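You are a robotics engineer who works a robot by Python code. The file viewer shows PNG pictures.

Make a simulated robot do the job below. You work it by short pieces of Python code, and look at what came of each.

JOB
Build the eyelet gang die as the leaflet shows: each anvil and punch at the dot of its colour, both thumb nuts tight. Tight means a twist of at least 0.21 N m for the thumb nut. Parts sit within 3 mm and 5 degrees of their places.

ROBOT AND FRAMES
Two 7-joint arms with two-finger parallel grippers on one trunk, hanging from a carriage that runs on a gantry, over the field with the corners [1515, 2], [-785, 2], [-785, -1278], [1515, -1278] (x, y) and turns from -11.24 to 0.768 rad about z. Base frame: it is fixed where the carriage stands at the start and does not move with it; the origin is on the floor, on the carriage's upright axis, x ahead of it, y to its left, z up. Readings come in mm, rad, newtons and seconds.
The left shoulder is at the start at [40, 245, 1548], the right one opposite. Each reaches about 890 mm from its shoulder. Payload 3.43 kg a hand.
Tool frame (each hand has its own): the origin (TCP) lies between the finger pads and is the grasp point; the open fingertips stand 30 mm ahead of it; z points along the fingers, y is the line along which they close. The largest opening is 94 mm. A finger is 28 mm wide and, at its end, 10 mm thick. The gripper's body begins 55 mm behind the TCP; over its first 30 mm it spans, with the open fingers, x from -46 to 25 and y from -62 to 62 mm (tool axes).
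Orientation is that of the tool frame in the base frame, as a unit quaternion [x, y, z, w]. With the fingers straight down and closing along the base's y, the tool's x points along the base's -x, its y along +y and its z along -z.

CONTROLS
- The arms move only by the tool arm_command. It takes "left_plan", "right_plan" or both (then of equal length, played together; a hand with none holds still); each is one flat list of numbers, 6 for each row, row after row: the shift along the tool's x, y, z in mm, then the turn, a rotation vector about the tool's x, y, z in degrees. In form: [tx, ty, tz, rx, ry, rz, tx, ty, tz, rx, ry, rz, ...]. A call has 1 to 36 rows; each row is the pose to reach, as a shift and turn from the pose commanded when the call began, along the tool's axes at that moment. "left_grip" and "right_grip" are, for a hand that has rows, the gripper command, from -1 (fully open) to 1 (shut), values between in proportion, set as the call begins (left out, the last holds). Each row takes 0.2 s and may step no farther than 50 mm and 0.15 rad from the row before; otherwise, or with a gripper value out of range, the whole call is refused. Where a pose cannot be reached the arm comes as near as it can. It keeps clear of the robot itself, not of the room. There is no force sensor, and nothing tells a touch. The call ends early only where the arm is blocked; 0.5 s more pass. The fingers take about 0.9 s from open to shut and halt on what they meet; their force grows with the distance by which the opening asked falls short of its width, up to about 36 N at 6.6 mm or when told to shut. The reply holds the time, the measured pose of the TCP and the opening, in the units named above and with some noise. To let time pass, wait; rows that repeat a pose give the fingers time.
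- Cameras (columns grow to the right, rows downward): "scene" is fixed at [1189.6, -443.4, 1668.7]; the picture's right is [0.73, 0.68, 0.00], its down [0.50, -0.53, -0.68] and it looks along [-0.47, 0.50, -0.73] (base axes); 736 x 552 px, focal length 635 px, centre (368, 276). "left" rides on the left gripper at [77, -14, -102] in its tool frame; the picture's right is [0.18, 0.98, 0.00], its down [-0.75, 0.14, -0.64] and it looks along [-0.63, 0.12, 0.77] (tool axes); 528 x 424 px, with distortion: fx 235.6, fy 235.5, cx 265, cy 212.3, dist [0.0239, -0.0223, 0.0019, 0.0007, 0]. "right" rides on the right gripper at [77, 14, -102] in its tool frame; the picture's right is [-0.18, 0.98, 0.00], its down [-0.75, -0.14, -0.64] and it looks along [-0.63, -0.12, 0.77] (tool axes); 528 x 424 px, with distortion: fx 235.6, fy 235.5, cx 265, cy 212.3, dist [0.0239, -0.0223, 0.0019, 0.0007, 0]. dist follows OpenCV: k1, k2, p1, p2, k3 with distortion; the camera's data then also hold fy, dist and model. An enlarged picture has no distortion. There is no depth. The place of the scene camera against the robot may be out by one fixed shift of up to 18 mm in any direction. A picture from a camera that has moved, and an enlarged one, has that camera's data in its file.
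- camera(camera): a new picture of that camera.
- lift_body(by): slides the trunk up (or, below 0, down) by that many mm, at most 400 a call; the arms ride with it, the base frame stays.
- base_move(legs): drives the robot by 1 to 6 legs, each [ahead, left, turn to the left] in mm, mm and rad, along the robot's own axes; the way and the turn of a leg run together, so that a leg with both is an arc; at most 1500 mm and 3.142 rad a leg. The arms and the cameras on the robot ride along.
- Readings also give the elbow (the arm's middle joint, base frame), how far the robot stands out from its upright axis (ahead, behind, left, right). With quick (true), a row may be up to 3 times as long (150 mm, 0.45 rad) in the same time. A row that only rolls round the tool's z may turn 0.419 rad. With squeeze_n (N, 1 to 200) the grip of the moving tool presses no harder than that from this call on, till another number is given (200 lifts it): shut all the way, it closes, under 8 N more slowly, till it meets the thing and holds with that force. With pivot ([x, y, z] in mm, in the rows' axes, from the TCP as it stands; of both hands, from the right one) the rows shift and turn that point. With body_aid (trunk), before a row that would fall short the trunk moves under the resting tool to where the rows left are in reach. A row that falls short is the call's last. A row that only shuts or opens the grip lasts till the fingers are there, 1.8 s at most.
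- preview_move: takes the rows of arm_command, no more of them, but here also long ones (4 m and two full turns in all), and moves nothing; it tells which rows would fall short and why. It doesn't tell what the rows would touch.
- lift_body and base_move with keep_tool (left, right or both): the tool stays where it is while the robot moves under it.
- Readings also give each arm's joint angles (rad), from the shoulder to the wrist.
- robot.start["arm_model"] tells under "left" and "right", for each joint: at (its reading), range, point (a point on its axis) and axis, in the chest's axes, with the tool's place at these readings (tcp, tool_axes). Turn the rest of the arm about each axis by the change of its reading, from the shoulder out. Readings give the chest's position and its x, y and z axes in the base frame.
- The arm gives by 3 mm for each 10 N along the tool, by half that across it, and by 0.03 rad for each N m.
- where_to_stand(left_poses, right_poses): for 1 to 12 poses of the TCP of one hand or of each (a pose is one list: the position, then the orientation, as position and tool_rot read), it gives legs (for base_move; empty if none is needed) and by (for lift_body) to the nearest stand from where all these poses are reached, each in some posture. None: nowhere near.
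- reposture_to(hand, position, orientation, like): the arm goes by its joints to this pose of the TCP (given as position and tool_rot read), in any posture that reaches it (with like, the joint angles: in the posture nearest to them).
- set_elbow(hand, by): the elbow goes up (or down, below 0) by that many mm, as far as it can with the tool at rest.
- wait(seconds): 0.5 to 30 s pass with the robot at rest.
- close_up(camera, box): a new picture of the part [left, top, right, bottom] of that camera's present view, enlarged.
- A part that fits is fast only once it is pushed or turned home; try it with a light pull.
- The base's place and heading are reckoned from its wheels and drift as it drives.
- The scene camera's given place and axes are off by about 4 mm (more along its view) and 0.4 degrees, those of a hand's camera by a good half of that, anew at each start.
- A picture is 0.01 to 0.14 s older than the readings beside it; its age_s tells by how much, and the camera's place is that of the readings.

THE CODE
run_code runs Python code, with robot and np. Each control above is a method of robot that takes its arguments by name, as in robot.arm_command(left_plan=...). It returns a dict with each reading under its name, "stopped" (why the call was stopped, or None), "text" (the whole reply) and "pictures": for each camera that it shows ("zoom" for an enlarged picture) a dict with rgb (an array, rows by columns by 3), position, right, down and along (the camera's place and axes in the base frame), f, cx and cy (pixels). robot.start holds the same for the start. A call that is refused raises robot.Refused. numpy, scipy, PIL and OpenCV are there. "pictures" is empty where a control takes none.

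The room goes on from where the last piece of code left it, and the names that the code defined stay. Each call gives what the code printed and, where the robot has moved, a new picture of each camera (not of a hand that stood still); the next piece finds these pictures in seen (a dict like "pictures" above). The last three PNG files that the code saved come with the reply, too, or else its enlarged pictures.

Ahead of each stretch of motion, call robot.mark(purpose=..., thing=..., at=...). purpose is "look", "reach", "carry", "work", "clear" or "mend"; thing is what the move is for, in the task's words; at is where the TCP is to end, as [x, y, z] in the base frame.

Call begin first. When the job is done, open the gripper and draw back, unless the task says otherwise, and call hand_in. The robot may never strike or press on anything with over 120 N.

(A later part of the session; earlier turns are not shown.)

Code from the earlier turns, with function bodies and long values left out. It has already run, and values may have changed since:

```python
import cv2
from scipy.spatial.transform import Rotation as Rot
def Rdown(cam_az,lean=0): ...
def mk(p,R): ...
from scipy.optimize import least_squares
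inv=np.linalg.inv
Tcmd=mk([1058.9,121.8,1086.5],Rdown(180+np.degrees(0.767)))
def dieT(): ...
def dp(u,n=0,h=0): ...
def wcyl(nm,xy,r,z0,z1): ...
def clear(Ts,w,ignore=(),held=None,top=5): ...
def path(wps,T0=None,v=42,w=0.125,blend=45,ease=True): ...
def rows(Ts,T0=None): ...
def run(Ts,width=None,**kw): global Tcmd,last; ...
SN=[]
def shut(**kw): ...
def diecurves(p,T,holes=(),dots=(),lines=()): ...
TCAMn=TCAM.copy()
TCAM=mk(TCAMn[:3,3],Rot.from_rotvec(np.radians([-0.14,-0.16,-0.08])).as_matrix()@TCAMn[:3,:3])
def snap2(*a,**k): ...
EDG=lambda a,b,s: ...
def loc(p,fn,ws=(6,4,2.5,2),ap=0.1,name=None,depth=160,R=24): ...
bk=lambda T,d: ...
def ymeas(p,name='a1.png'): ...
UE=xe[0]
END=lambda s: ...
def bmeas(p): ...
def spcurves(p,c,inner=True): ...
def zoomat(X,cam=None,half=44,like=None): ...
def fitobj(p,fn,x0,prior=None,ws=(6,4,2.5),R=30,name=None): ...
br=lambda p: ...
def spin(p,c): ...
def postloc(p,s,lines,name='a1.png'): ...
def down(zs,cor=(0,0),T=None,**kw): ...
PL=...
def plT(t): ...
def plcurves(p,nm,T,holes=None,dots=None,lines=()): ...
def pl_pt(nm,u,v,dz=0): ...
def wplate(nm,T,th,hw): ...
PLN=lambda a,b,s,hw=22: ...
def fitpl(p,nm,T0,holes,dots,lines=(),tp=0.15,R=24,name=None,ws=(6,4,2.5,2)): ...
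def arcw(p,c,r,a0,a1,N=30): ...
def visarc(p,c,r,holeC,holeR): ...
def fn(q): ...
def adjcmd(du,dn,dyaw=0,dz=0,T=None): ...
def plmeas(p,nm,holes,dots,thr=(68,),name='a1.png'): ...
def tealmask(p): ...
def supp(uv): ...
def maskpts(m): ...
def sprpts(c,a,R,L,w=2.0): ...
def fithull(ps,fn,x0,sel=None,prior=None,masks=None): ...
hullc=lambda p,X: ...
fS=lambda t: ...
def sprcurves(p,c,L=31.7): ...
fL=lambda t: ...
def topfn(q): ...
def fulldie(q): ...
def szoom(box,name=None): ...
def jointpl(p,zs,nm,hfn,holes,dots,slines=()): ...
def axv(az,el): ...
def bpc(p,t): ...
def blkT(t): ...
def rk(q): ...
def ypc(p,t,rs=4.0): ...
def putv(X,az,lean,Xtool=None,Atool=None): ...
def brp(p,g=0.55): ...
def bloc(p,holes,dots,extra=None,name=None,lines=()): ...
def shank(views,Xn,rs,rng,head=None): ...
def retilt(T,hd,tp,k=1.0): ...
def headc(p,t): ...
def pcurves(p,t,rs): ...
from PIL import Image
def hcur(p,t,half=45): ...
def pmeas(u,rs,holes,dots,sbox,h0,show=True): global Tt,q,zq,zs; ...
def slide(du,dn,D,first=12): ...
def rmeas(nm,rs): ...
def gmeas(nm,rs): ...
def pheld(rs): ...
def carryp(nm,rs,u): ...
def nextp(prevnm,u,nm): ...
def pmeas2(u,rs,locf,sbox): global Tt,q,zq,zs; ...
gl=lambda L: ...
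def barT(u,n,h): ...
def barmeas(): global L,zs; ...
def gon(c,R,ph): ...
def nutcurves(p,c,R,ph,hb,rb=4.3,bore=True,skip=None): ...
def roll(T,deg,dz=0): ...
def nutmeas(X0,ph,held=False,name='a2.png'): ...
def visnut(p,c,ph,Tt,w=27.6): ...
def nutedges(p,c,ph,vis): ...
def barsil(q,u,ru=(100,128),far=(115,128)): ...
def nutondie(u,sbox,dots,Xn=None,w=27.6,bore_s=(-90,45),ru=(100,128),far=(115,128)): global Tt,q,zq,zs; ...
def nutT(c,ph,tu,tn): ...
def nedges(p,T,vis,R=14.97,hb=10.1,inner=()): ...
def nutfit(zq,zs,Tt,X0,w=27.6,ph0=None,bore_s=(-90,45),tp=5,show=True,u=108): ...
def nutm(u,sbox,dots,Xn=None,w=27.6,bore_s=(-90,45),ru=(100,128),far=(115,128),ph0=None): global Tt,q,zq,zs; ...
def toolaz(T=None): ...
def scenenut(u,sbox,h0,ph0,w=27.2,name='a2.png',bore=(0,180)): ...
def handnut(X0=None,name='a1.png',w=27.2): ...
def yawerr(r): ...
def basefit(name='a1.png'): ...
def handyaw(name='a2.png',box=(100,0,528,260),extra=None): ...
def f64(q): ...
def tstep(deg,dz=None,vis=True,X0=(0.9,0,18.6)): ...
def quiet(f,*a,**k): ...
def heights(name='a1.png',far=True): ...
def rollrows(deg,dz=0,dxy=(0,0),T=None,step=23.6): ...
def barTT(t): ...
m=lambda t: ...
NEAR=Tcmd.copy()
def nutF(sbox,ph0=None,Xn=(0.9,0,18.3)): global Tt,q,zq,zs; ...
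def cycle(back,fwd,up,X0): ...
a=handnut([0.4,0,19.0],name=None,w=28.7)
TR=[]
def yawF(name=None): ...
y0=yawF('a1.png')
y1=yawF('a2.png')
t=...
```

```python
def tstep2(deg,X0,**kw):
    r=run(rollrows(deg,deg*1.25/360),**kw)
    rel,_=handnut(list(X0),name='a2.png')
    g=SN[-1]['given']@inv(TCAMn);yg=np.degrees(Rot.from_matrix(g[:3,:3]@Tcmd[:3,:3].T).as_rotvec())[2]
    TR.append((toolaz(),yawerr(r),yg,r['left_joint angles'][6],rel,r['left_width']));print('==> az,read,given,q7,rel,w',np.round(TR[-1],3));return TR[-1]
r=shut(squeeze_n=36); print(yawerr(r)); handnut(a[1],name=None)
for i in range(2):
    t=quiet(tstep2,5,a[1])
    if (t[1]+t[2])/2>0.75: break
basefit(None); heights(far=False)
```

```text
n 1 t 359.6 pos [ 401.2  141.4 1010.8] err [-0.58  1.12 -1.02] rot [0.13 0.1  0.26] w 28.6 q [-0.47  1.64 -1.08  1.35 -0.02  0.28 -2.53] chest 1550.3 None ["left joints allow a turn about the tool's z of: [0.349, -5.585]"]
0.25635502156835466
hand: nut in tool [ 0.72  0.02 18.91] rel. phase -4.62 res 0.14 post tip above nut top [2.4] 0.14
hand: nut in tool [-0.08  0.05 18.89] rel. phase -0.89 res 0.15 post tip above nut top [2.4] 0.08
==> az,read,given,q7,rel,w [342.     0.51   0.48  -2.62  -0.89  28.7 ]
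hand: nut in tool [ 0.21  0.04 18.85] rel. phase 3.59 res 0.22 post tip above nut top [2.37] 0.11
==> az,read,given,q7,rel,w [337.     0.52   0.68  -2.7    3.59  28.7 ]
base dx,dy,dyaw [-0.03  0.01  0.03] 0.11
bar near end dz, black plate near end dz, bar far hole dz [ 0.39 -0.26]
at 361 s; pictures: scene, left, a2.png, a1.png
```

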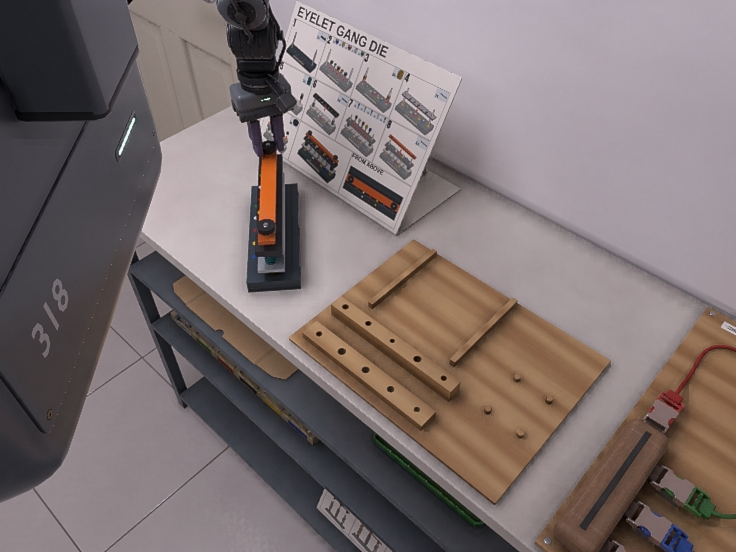

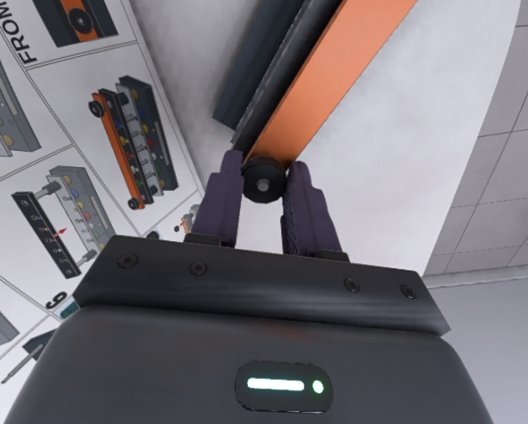

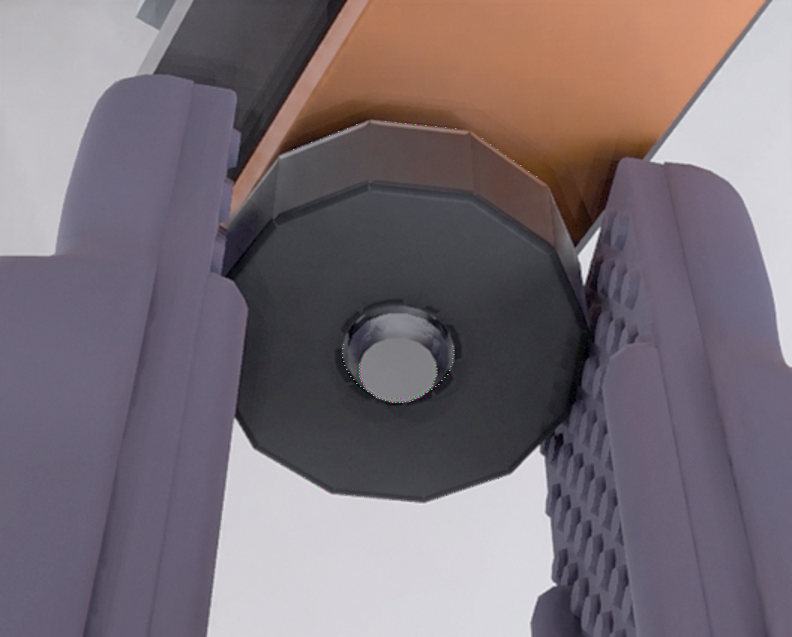

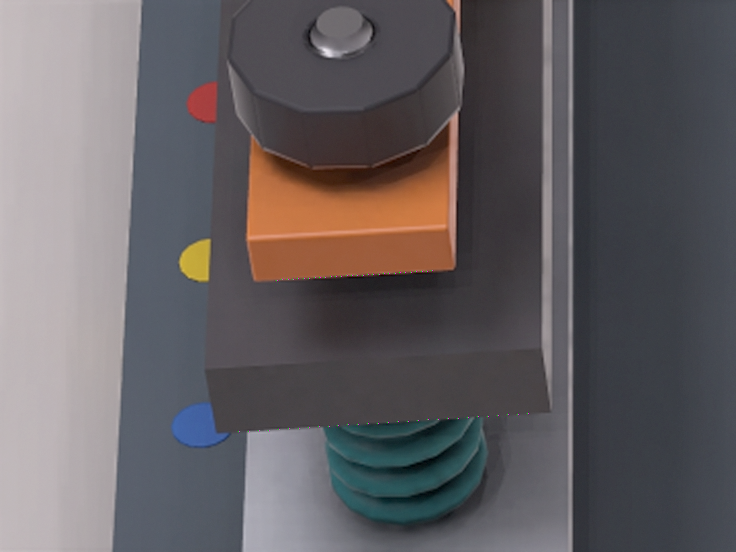

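```python
t=quiet(tstep2,7,a[1])
La=snap2((60,0,460,250),3,None)
robot.mark(purpose='clear',thing='thumb nut',at=list(Tcmd[:3,3]+[0,0,30]))
r=run([Tcmd],width=40); Lb=snap2((60,0,460,250),3,None); print(yawerr(r),r['left_joint angles']); b=handnut(a[1],name='a2.png',w=40)
Image.fromarray(brp(Lb,0.7)['rgb']).save('a1.png')
```

```text
hand: nut in tool [ 0.38 -0.04 18.83] rel. phase 11.66 res 0.16 post tip above nut top [2.4] 0.16
==> az,read,given,q7,rel,w [330.     0.09   0.15  -2.83  11.66  28.1 ]
n 1 t 361.9 pos [ 401.9  141.1 1011.2] err [ 0.12  0.82 -0.56] rot [ 0.14  0.08 -0.02] w 39.9 q [-0.49  1.64 -1.07  1.36 -0.01  0.27 -2.83] chest 1550.3 None ["left joints allow a turn about the tool's z of: [0.175, -5.76]"]
-0.01782734143526139 [-0.49, 1.642, -1.068, 1.356, -0.012, 0.274, -2.829]
hand: nut in tool [ 0.3   0.06 18.82] rel. phase 11.96 res 0.18 post tip above nut top [2.4] 0.09
at 362 s; pictures: scene, left, a2.png, a1.png
```

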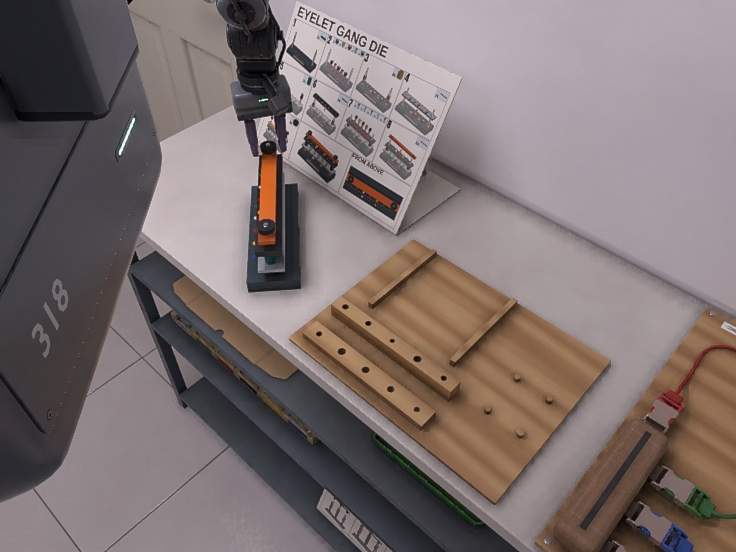

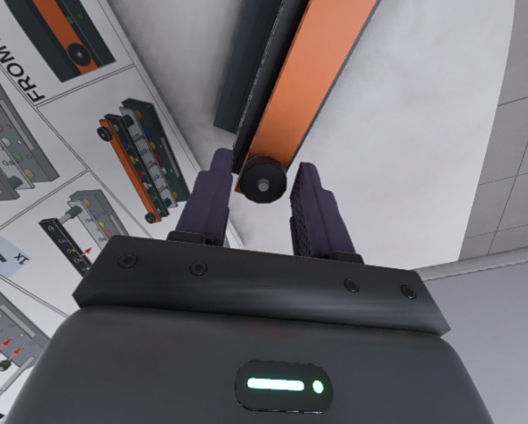

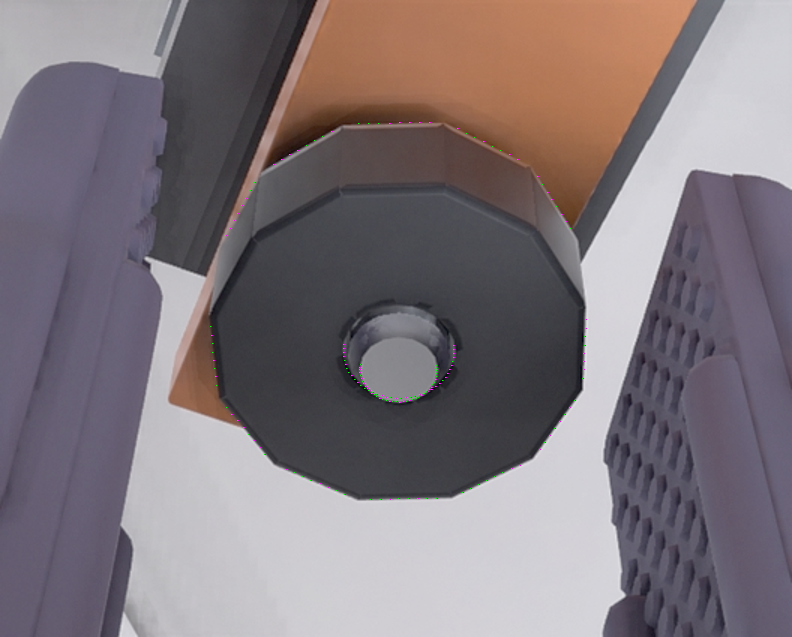

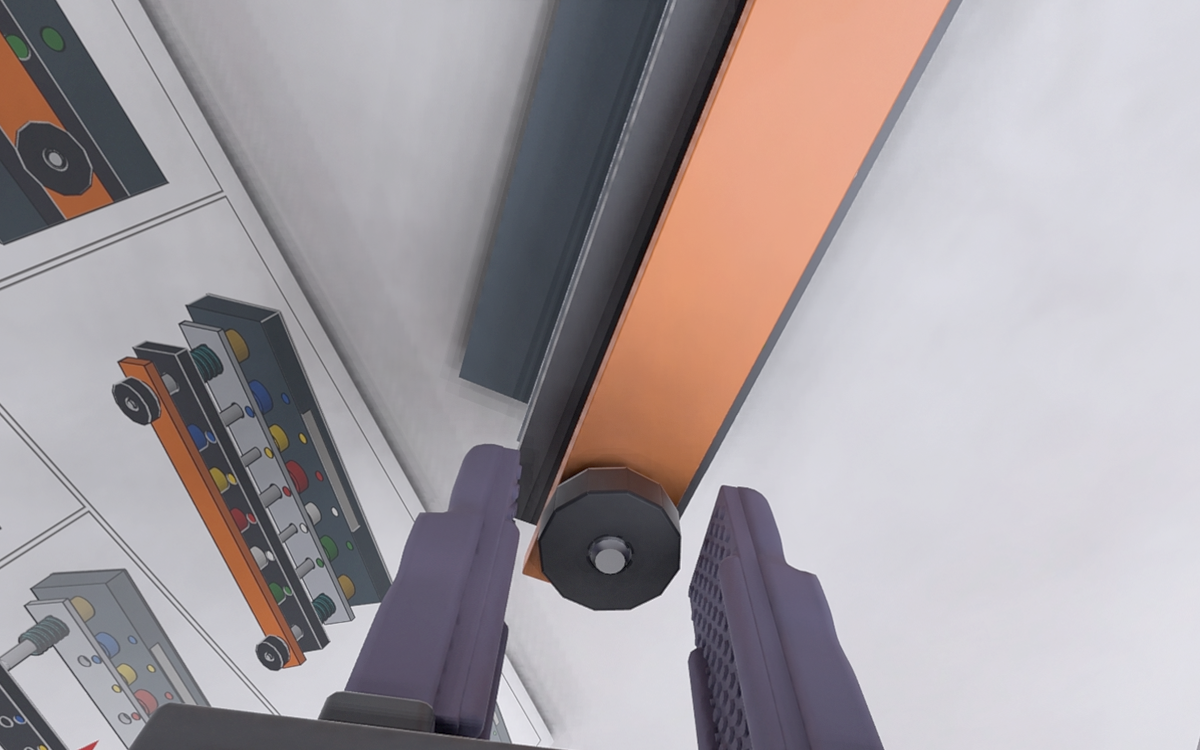

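```python
wcyl('nutF',dp(-108,0,0),15,882.6+98.5,882.6+108.5)
G=mk(NEAR[:3,3]+[0.2,0.1,-0.4],Rdown(60.5,0))
m1=mk(Tcmd[:3,3]+[0,0,32],Rdown(-22,0)); m2=mk(G[:3,3]+[0,0,32],Rdown(56,0))
P=path([m1,m2,G],blend=14,w=0.14)
c=clear(P,40,top=5);print(len(P),c);t=robot.preview_move(left_plan=rows(P))['text'];print(t)
assert c[0][0]>3 and 'every row' in t
robot.mark(purpose='reach',thing='thumb nut',at=list(G[:3,3]))
r=run(P); a=handnut([0.7,0,19.0],w=40); heights('a2.png',far=False)
```

```text
13 [(4.6, 'fing', 'nutN', 12), (5.5, 'fing', 'orange', 12), (8.1, 'fing', 'nutF', 0), (13.5, 'fing', 'P_blue', 12), (15.5, 'fing', 'nearpost', 12)]
every row is in reach
n 13 t 365.0 pos [ 561.3   -2.  1012.2] err [-1.2   1.41  0.13] rot [ 0.04  0.16 -0.09] w 39.9 q [-0.3   1.68 -1.17  1.99 -0.1  -0.32 -1.21] chest 1550.3 None ["left joints allow a turn about the tool's z of: [1.745, -4.189]"]
hand: nut in tool [ 1.17 -0.02 19.03] rel. phase 14.29 res 0.18 post tip above nut top [2.28] 0.11
bar near end dz, black plate near end dz, bar far hole dz [ 0.37 -0.26]
at 365 s; pictures: scene, left, a1.png, a2.png
```

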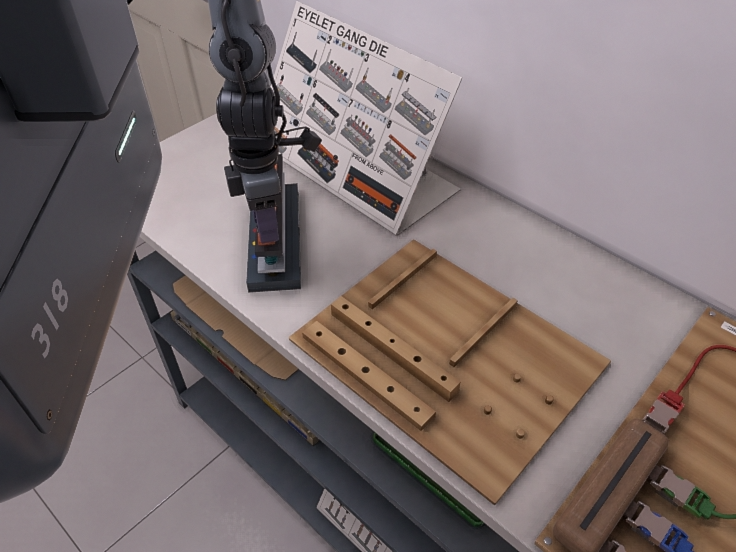

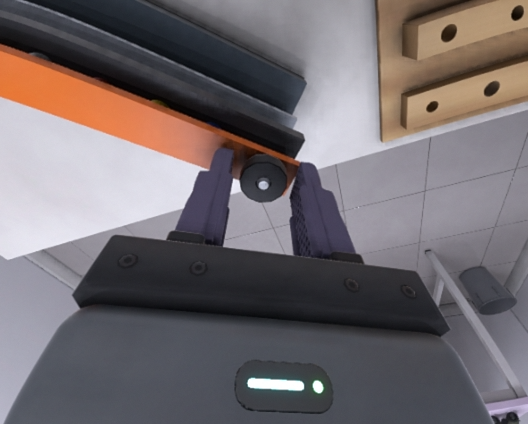

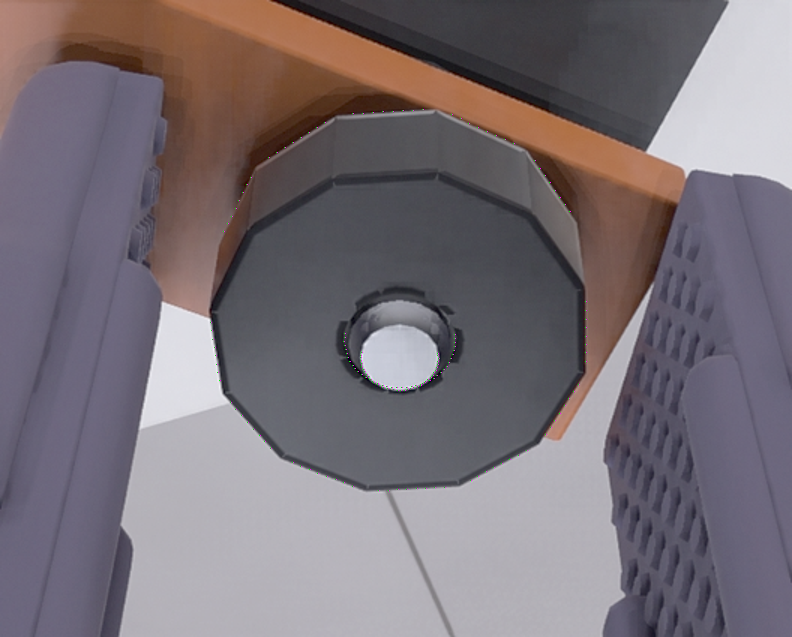

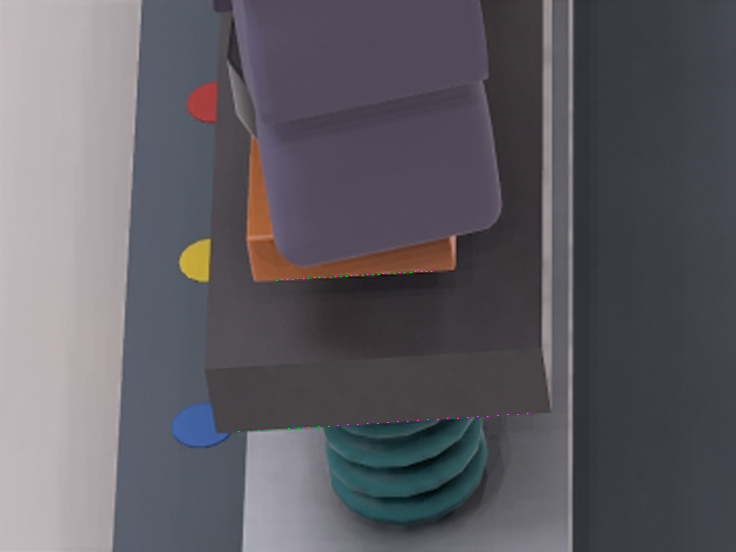

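```python
robot.mark(purpose='work',thing='thumb nut',at=list(Tcmd[:3,3]))
r=shut(squeeze_n=36); a=handnut([1.1,0,19.0],name=None,w=28.3); rel0=a[0]
for i in range(4):
    t=quiet(tstep2,10,a[1])
    if (t[1]+t[2])/2>0.6 or abs((t[4]-rel0+15)%30-15)>2.5: break
basefit(None); heights(None,far=False)
```

```text
n 1 t 365.7 pos [ 561.8   -2.8 1011.8] err [-0.7   0.61 -0.27] rot [0.   0.   0.01] w 27.6 q [-0.3   1.68 -1.17  2.   -0.1  -0.32 -1.21] chest 1550.3 None ["left joints allow a turn about the tool's z of: [1.745, -4.189]"]
hand: nut in tool [ 0.41  0.03 19.18] rel. phase 14.52 res 0.13 post tip above nut top [2.29] 0.14
hand: nut in tool [ 0.42  0.05 19.19] rel. phase 14.48 res 0.13 post tip above nut top [2.32] 0.15
==> az,read,given,q7,rel,w [50.5   0.17  0.32 -1.38 14.48 27.6 ]
hand: nut in tool [ 0.41  0.04 19.18] rel. phase 14.44 res 0.13 post tip above nut top [2.35] 0.16
==> az,read,given,q7,rel,w [40.5   0.25  0.32 -1.55 14.44 27.6 ]
hand: nut in tool [ 0.4   0.04 19.22] rel. phase 14.48 res 0.16 post tip above nut top [2.4] 0.1
==> az,read,given,q7,rel,w [30.5   0.24  0.44 -1.73 14.48 27.6 ]
hand: nut in tool [ 0.41  0.03 19.22] rel. phase 14.46 res 0.14 post tip above nut top [2.42] 0.1
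==> az,read,given,q7,rel,w [20.5   0.12  0.31 -1.9  14.46 27.6 ]
base dx,dy,dyaw [-0.02  0.    0.03] 0.11
bar near end dz, black plate near end dz, bar far hole dz [ 0.23 -0.33]
at 368 s; pictures: scene, left, a2.png
```

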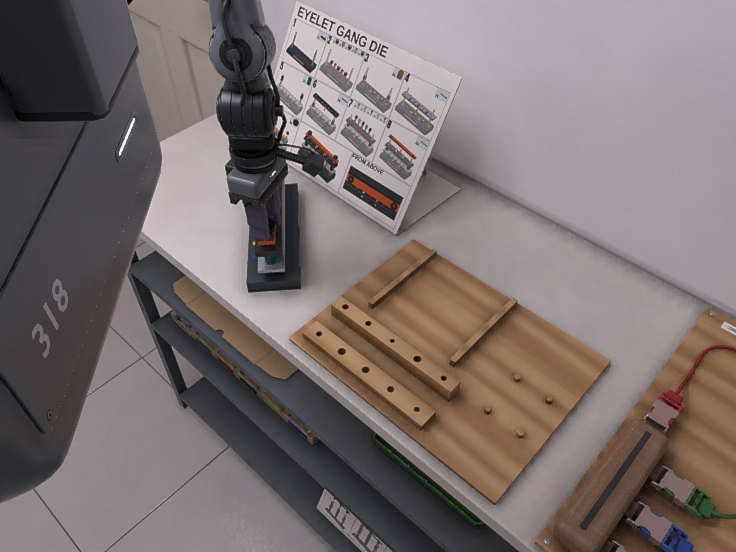

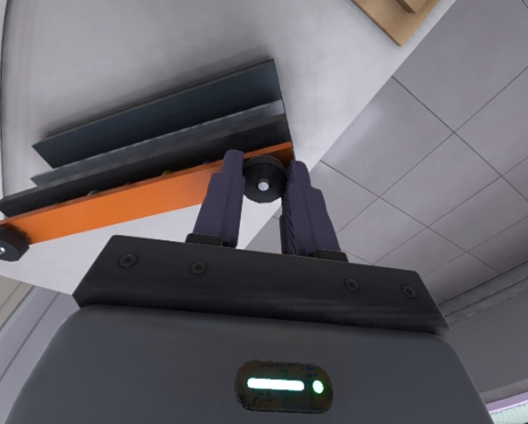

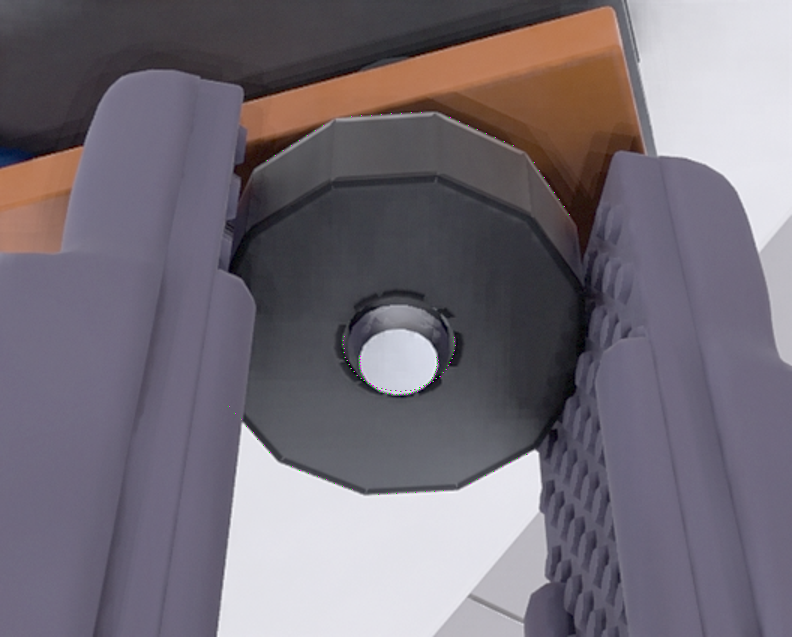

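```python
for i in range(5):
    t=quiet(tstep2,10,a[1])
    if (t[1]+t[2])/2>0.7 or abs((t[4]-rel0+15)%30-15)>2.5: break
basefit(None); heights('a1.png',far=False)
```

```text
hand: nut in tool [ 0.41  0.04 19.23] rel. phase 14.38 res 0.13 post tip above nut top [2.45] 0.15
==> az,read,given,q7,rel,w [10.5   0.4   0.3  -2.08 14.38 27.6 ]
hand: nut in tool [ 0.36  0.07 19.3 ] rel. phase 14.38 res 0.23 post tip above nut top [2.45] 0.19
==> az,read,given,q7,rel,w [ 0.5   0.19  0.24 -2.25 14.38 27.6 ]
hand: nut in tool [ 0.4   0.05 19.26] rel. phase 14.42 res 0.16 post tip above nut top [2.48] 0.16
==> az,read,given,q7,rel,w [350.5    0.33   0.5   -2.42  14.42  27.6 ]
hand: nut in tool [ 0.41  0.05 19.27] rel. phase 14.44 res 0.17 post tip above nut top [2.53] 0.13
==> az,read,given,q7,rel,w [340.5    0.39   0.47  -2.6   14.44  27.6 ]
hand: nut in tool [ 0.41  0.05 19.27] rel. phase 14.32 res 0.16 post tip above nut top [2.56] 0.17
==> az,read,given,q7,rel,w [330.5    0.18   0.31  -2.77  14.32  27.6 ]
base dx,dy,dyaw [-0.11  0.07  0.04] 0.19
bar near end dz, black plate near end dz, bar far hole dz [ 0.04 -0.42]
at 371 s; pictures: scene, left, a2.png, a1.png
```

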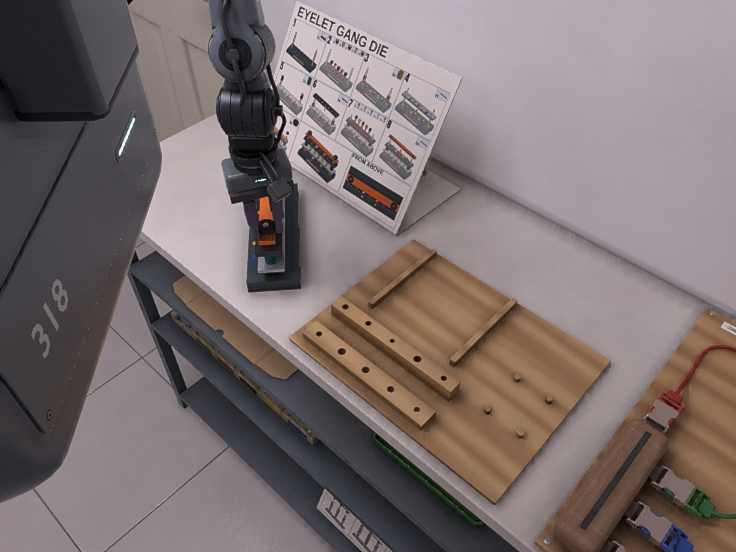

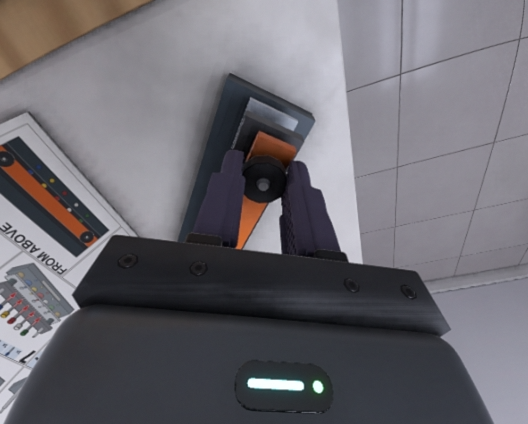

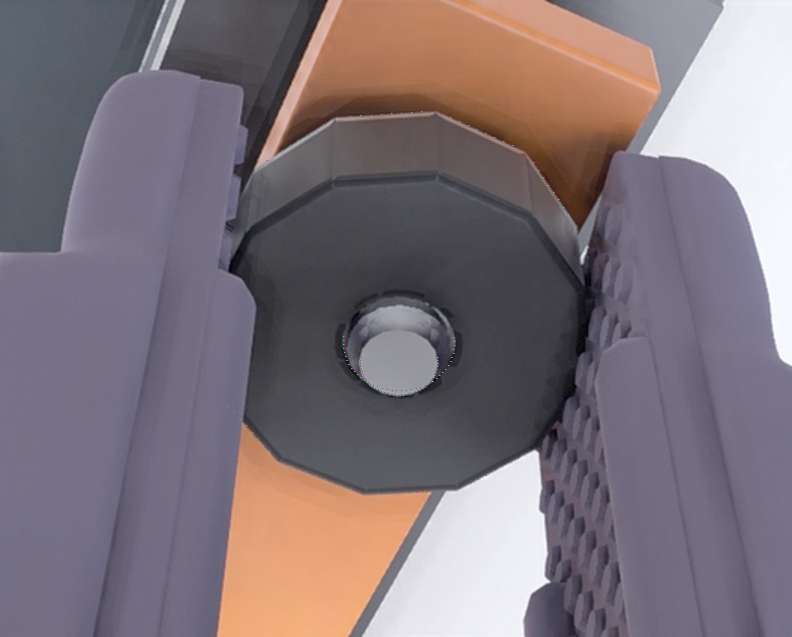

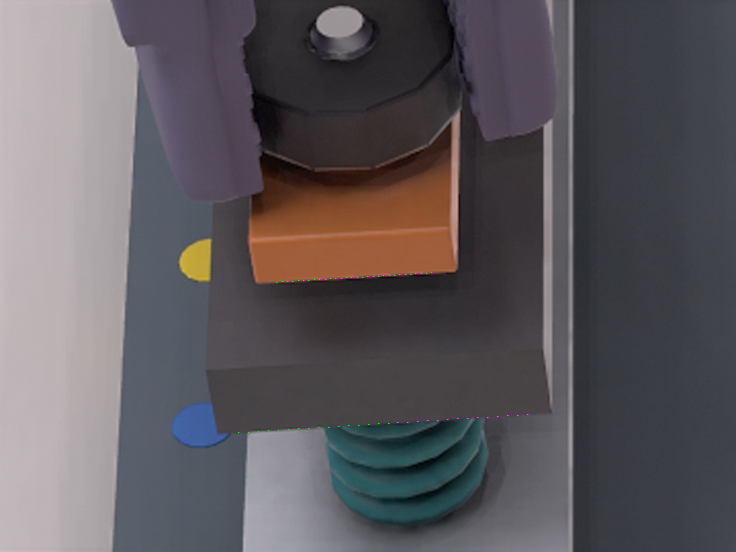

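```python
def bg_rot(La,Lb,mask=None):
    """turn of the hand about its z between two pictures, from tracked background points"""
    A=cv2.cvtColor(brp(La,0.7)['rgb'],cv2.COLOR_RGB2GRAY);B=cv2.cvtColor(brp(Lb,0.7)['rgb'],cv2.COLOR_RGB2GRAY)
    M=np.zeros(A.shape,np.uint8);M[:int(0.52*A.shape[0])]=255
    p0=cv2.goodFeaturesToTrack(A,400,0.01,8,mask=M);p1,st,_=cv2.calcOpticalFlowPyrLK(A,B,p0,None,winSize=(25,25),maxLevel=2)
    p0=p0[st[:,0]==1][:,0];p1=p1[st[:,0]==1][:,0]
    f=lambda p,P:(np.c_[(p[:,0]-P['cx'])/P['f'],(p[:,1]-P['cy'])/P['f'],np.ones(len(p))])@TCAM[:3,:3].T
    d0=f(p0,La);d1=f(p1,Lb);d1/=np.linalg.norm(d1,axis=1)[:,None]
    zt=Tcmd[2,3]-880;X=TCAM[:3,3]+d0*((zt-TCAM[2,3])/d0[:,2])[:,None]
    def res(t):
        Y=(X-t[1:4])@Rot.from_rotvec([0,0,np.radians(t[0])]).as_matrix()-TCAM[:3,3];Y/=np.linalg.norm(Y,axis=1)[:,None];return np.r_[((Y-d1)*700).ravel(),t[1:4]/0.5]
    s=least_squares(res,np.zeros(4),loss='cauchy',f_scale=0.3);print('spring-back deg (clockwise +)',round(s.x[0],3),'shift',s.x[1:],'n',len(p0),'res',np.median(np.abs(s.fun)).round(2));return s.x[0]
print('far nut release:');bg_rot(La,Lb)
La=snap2((0,0,528,250),3,None); q7a=last['left_joint angles'][6]; p0_=handnut(a[1],name=None,w=27.6)[0]
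r=run([Tcmd],width=39); Lb=snap2((0,0,528,250),3,None); p1_=handnut(a[1],name=None,w=27.6)[0]
bg_rot(La,Lb); print('q7',q7a,r['left_joint angles'][6],'phase change',p1_-p0_)
Image.fromarray(Lb['rgb']).save('a1.png')
```

```text
far nut release:
spring-back deg (clockwise +) 0.667 shift [-0.17  0.11 -0.04] n 128 res 0.19
hand: nut in tool [ 0.4   0.06 19.29] rel. phase 14.29 res 0.2 post tip above nut top [2.56] 0.18
n 1 t 371.7 pos [ 561.7   -3.1 1011.6] err [-0.8   0.31 -0.16] rot [0.25 0.05 0.07] w 38.8 q [-0.37  1.68 -1.11  2.   -0.09 -0.33 -2.77] chest 1550.3 None ["left joints allow a turn about the tool's z of: [0.175, -5.76]"]
hand: nut in tool [ 0.86  0.22 19.38] rel. phase 14.49 res 0.14 post tip above nut top [2.58] 0.16
spring-back deg (clockwise +) 0.844 shift [-1.12 -0.38 -0.19] n 69 res 1.83
q7 -2.773 -2.773 phase change 0.1966983401739526
at 372 s; pictures: scene, left, a1.png
```

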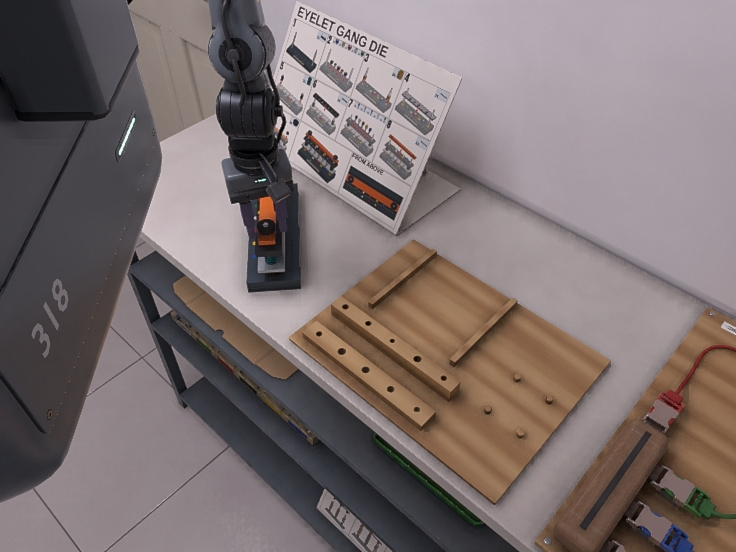

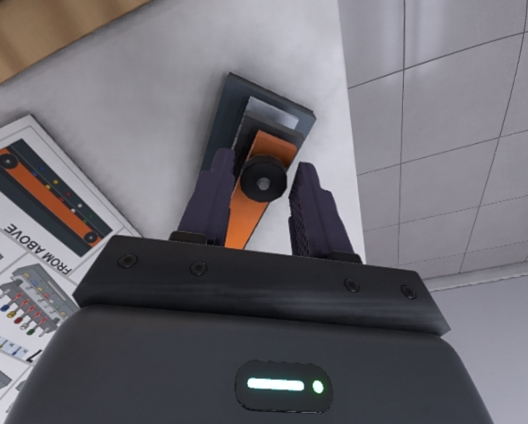

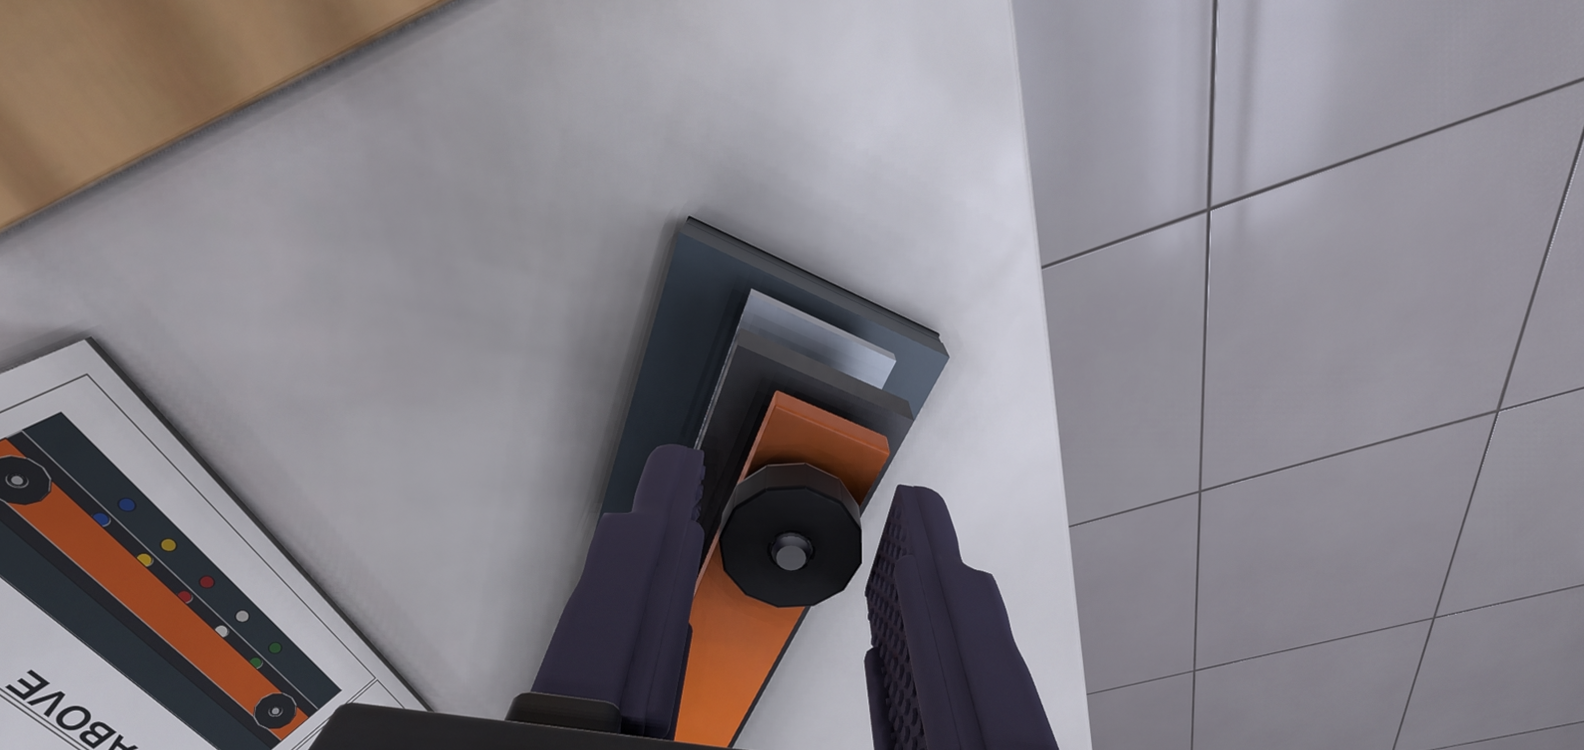

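```python
r=run(rollrows(-150,-0.2,(0.2,-0.2))); r=shut(); a=handnut([0.6,0,19.4],name=None,w=27.6); rel0=a[0]
for i in range(5):
    t=quiet(tstep2,18,a[1])
    if (t[1]+t[2])/2>0.8 or abs((t[4]-rel0+15)%30-15)>2.5: break
basefit(None); heights('a1.png',far=False)
```

```text
n 7 t 373.6 pos [ 561.9   -3.  1011.5] err [-0.8   0.61 -0.46] rot [ 0.2  -0.11 -0.09] w 38.8 q [-0.27  1.68 -1.2   2.   -0.09 -0.32 -0.17] chest 1550.3 None ["left joints allow a turn about the tool's z of: [2.793, -3.142]"]
n 1 t 374.3 pos [ 561.6   -3.2 1011.5] err [-1.1   0.41 -0.46] rot [ 0.2  -0.11 -0.09] w 27.9 q [-0.27  1.68 -1.2   2.   -0.09 -0.32 -0.17] chest 1550.3 None ["left joints allow a turn about the tool's z of: [2.793, -3.142]"]
hand: nut in tool [ 0.8   0.03 19.18] rel. phase 14.61 res 0.15 post tip above nut top [2.52] 0.13
hand: nut in tool [ 0.91  0.02 19.21] rel. phase -8.55 res 0.12 post tip above nut top [2.56] 0.13
==> az,read,given,q7,rel,w [102.5    0.57   0.59  -0.47  -8.55  27.2 ]
base dx,dy,dyaw [-0.04  0.02  0.03] 0.14
bar near end dz, black plate near end dz, bar far hole dz [-0.   -0.44]
at 375 s; pictures: scene, left, a2.png, a1.png
```

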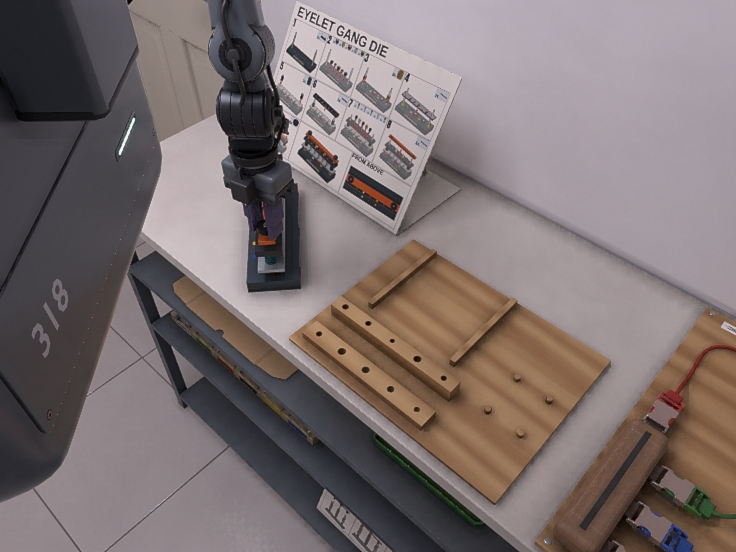

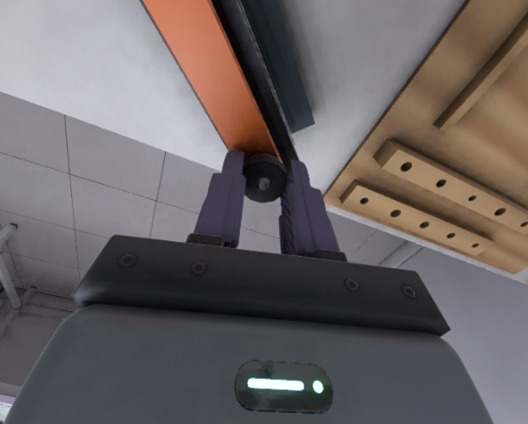

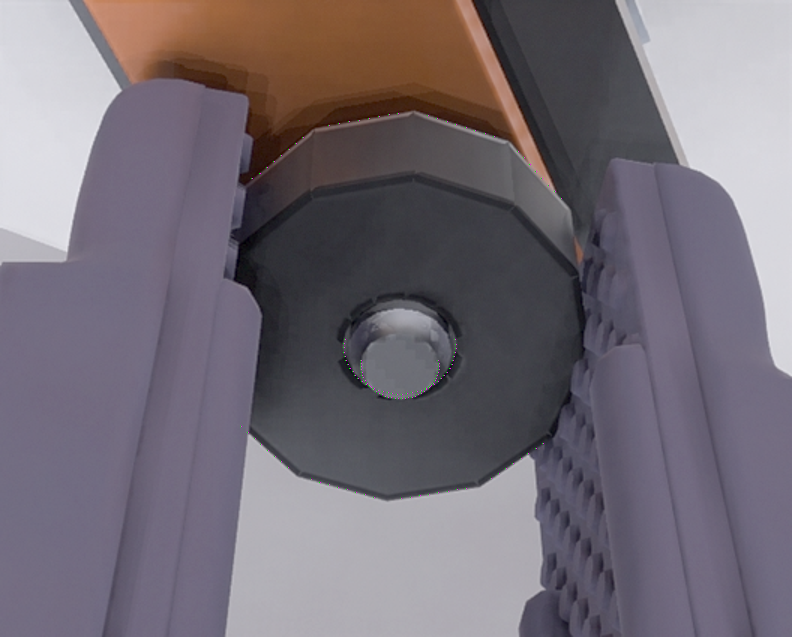

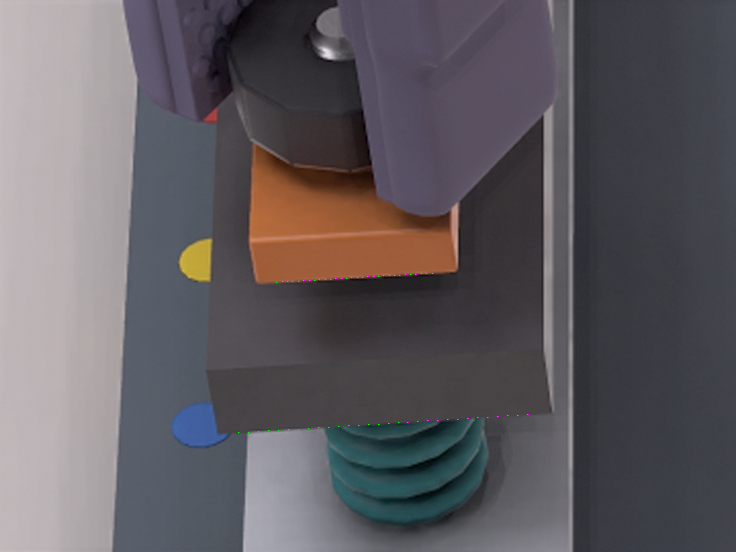

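```python
rel0=t[4]
for i in range(2):
    t=quiet(tstep2,12,a[1])
    if (t[1]+t[2])/2>0.75 or abs((t[4]-rel0+15)%30-15)>2.5: break
basefit(None); heights('a1.png',far=False)
```

```text
hand: nut in tool [ 0.81 -0.03 19.31] rel. phase -8.32 res 0.3 post tip above nut top [2.59] 0.27
==> az,read,given,q7,rel,w [90.5   0.47  0.54 -0.68 -8.32 27.2 ]
hand: nut in tool [ 0.93 -0.01 19.14] rel. phase -8.2 res 0.15 post tip above nut top [2.64] 0.16
==> az,read,given,q7,rel,w [78.5   0.54  0.64 -0.89 -8.2  27.1 ]
base dx,dy,dyaw [-0.03  0.01  0.03] 0.11
bar near end dz, black plate near end dz, bar far hole dz [-0.09 -0.48]
at 376 s; pictures: scene, left, a2.png, a1.png
```

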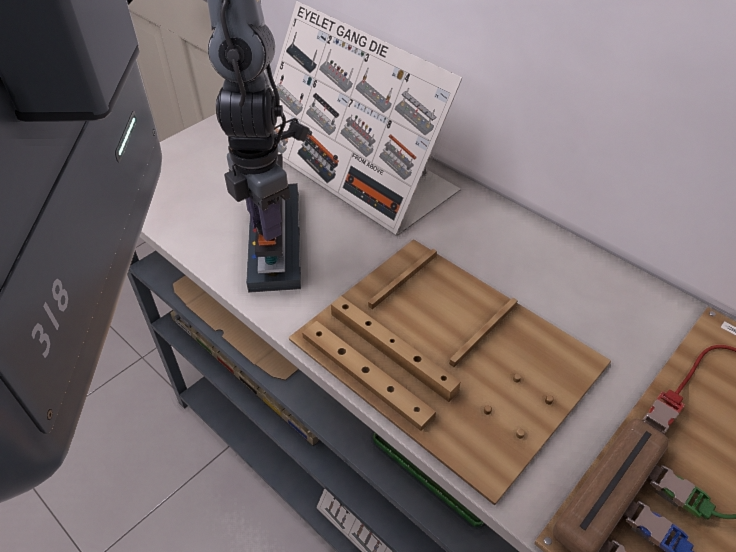

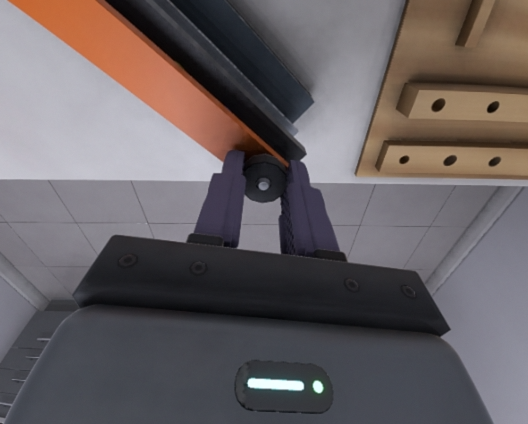

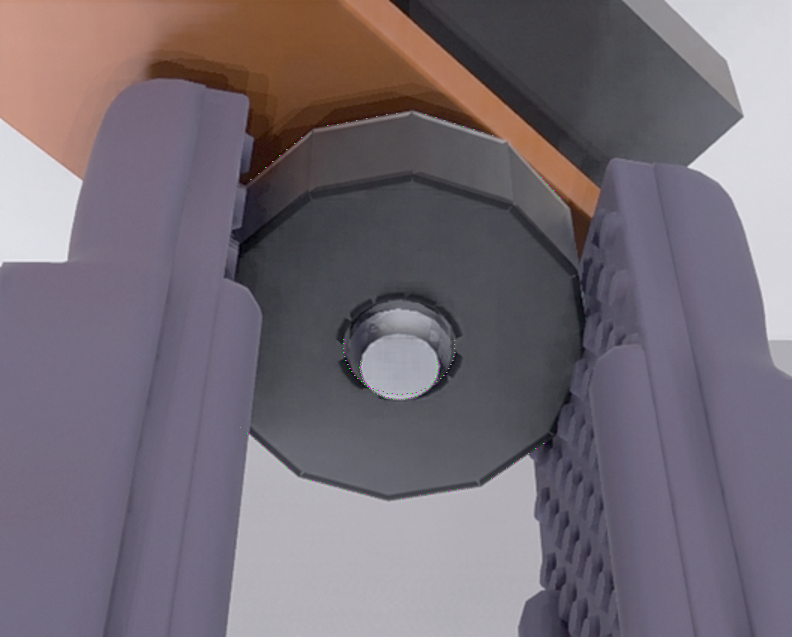

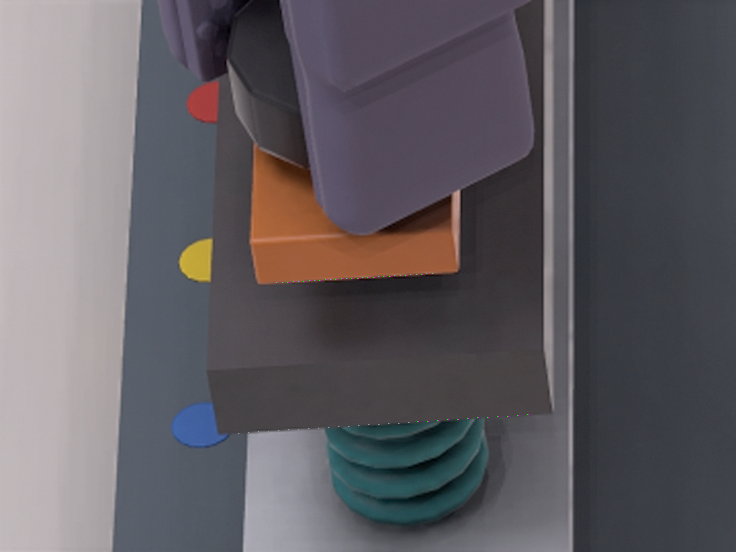

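```python
rel0=t[4]
for i in range(4):
    t=quiet(tstep2,20,a[1])
    if (t[1]+t[2])/2>0.8 or abs((t[4]-rel0+15)%30-15)>2.5: break
basefit(None); heights('a1.png',far=False)
```

```text
hand: nut in tool [ 0.94 -0.01 19.12] rel. phase -8.12 res 0.1 post tip above nut top [2.71] 0.12
==> az,read,given,q7,rel,w [58.5   0.48  0.62 -1.24 -8.12 27.1 ]
hand: nut in tool [ 0.96  0.   19.12] rel. phase -7.77 res 0.1 post tip above nut top [0.3] 0.64
==> az,read,given,q7,rel,w [38.5   0.4   0.43 -1.58 -7.77 27.1 ]
hand: nut in tool [ 1.1  -0.01 19.5 ] rel. phase 10.69 res 0.1 post tip above nut top [2.82] 0.15
==> az,read,given,q7,rel,w [18.5   0.84  0.75 -1.93 10.69 28.9 ]
base dx,dy,dyaw [-0.03  0.01  0.02] 0.12
bar near end dz, black plate near end dz, bar far hole dz [-0.26 -0.59]
at 378 s; pictures: scene, left, a2.png, a1.png
```

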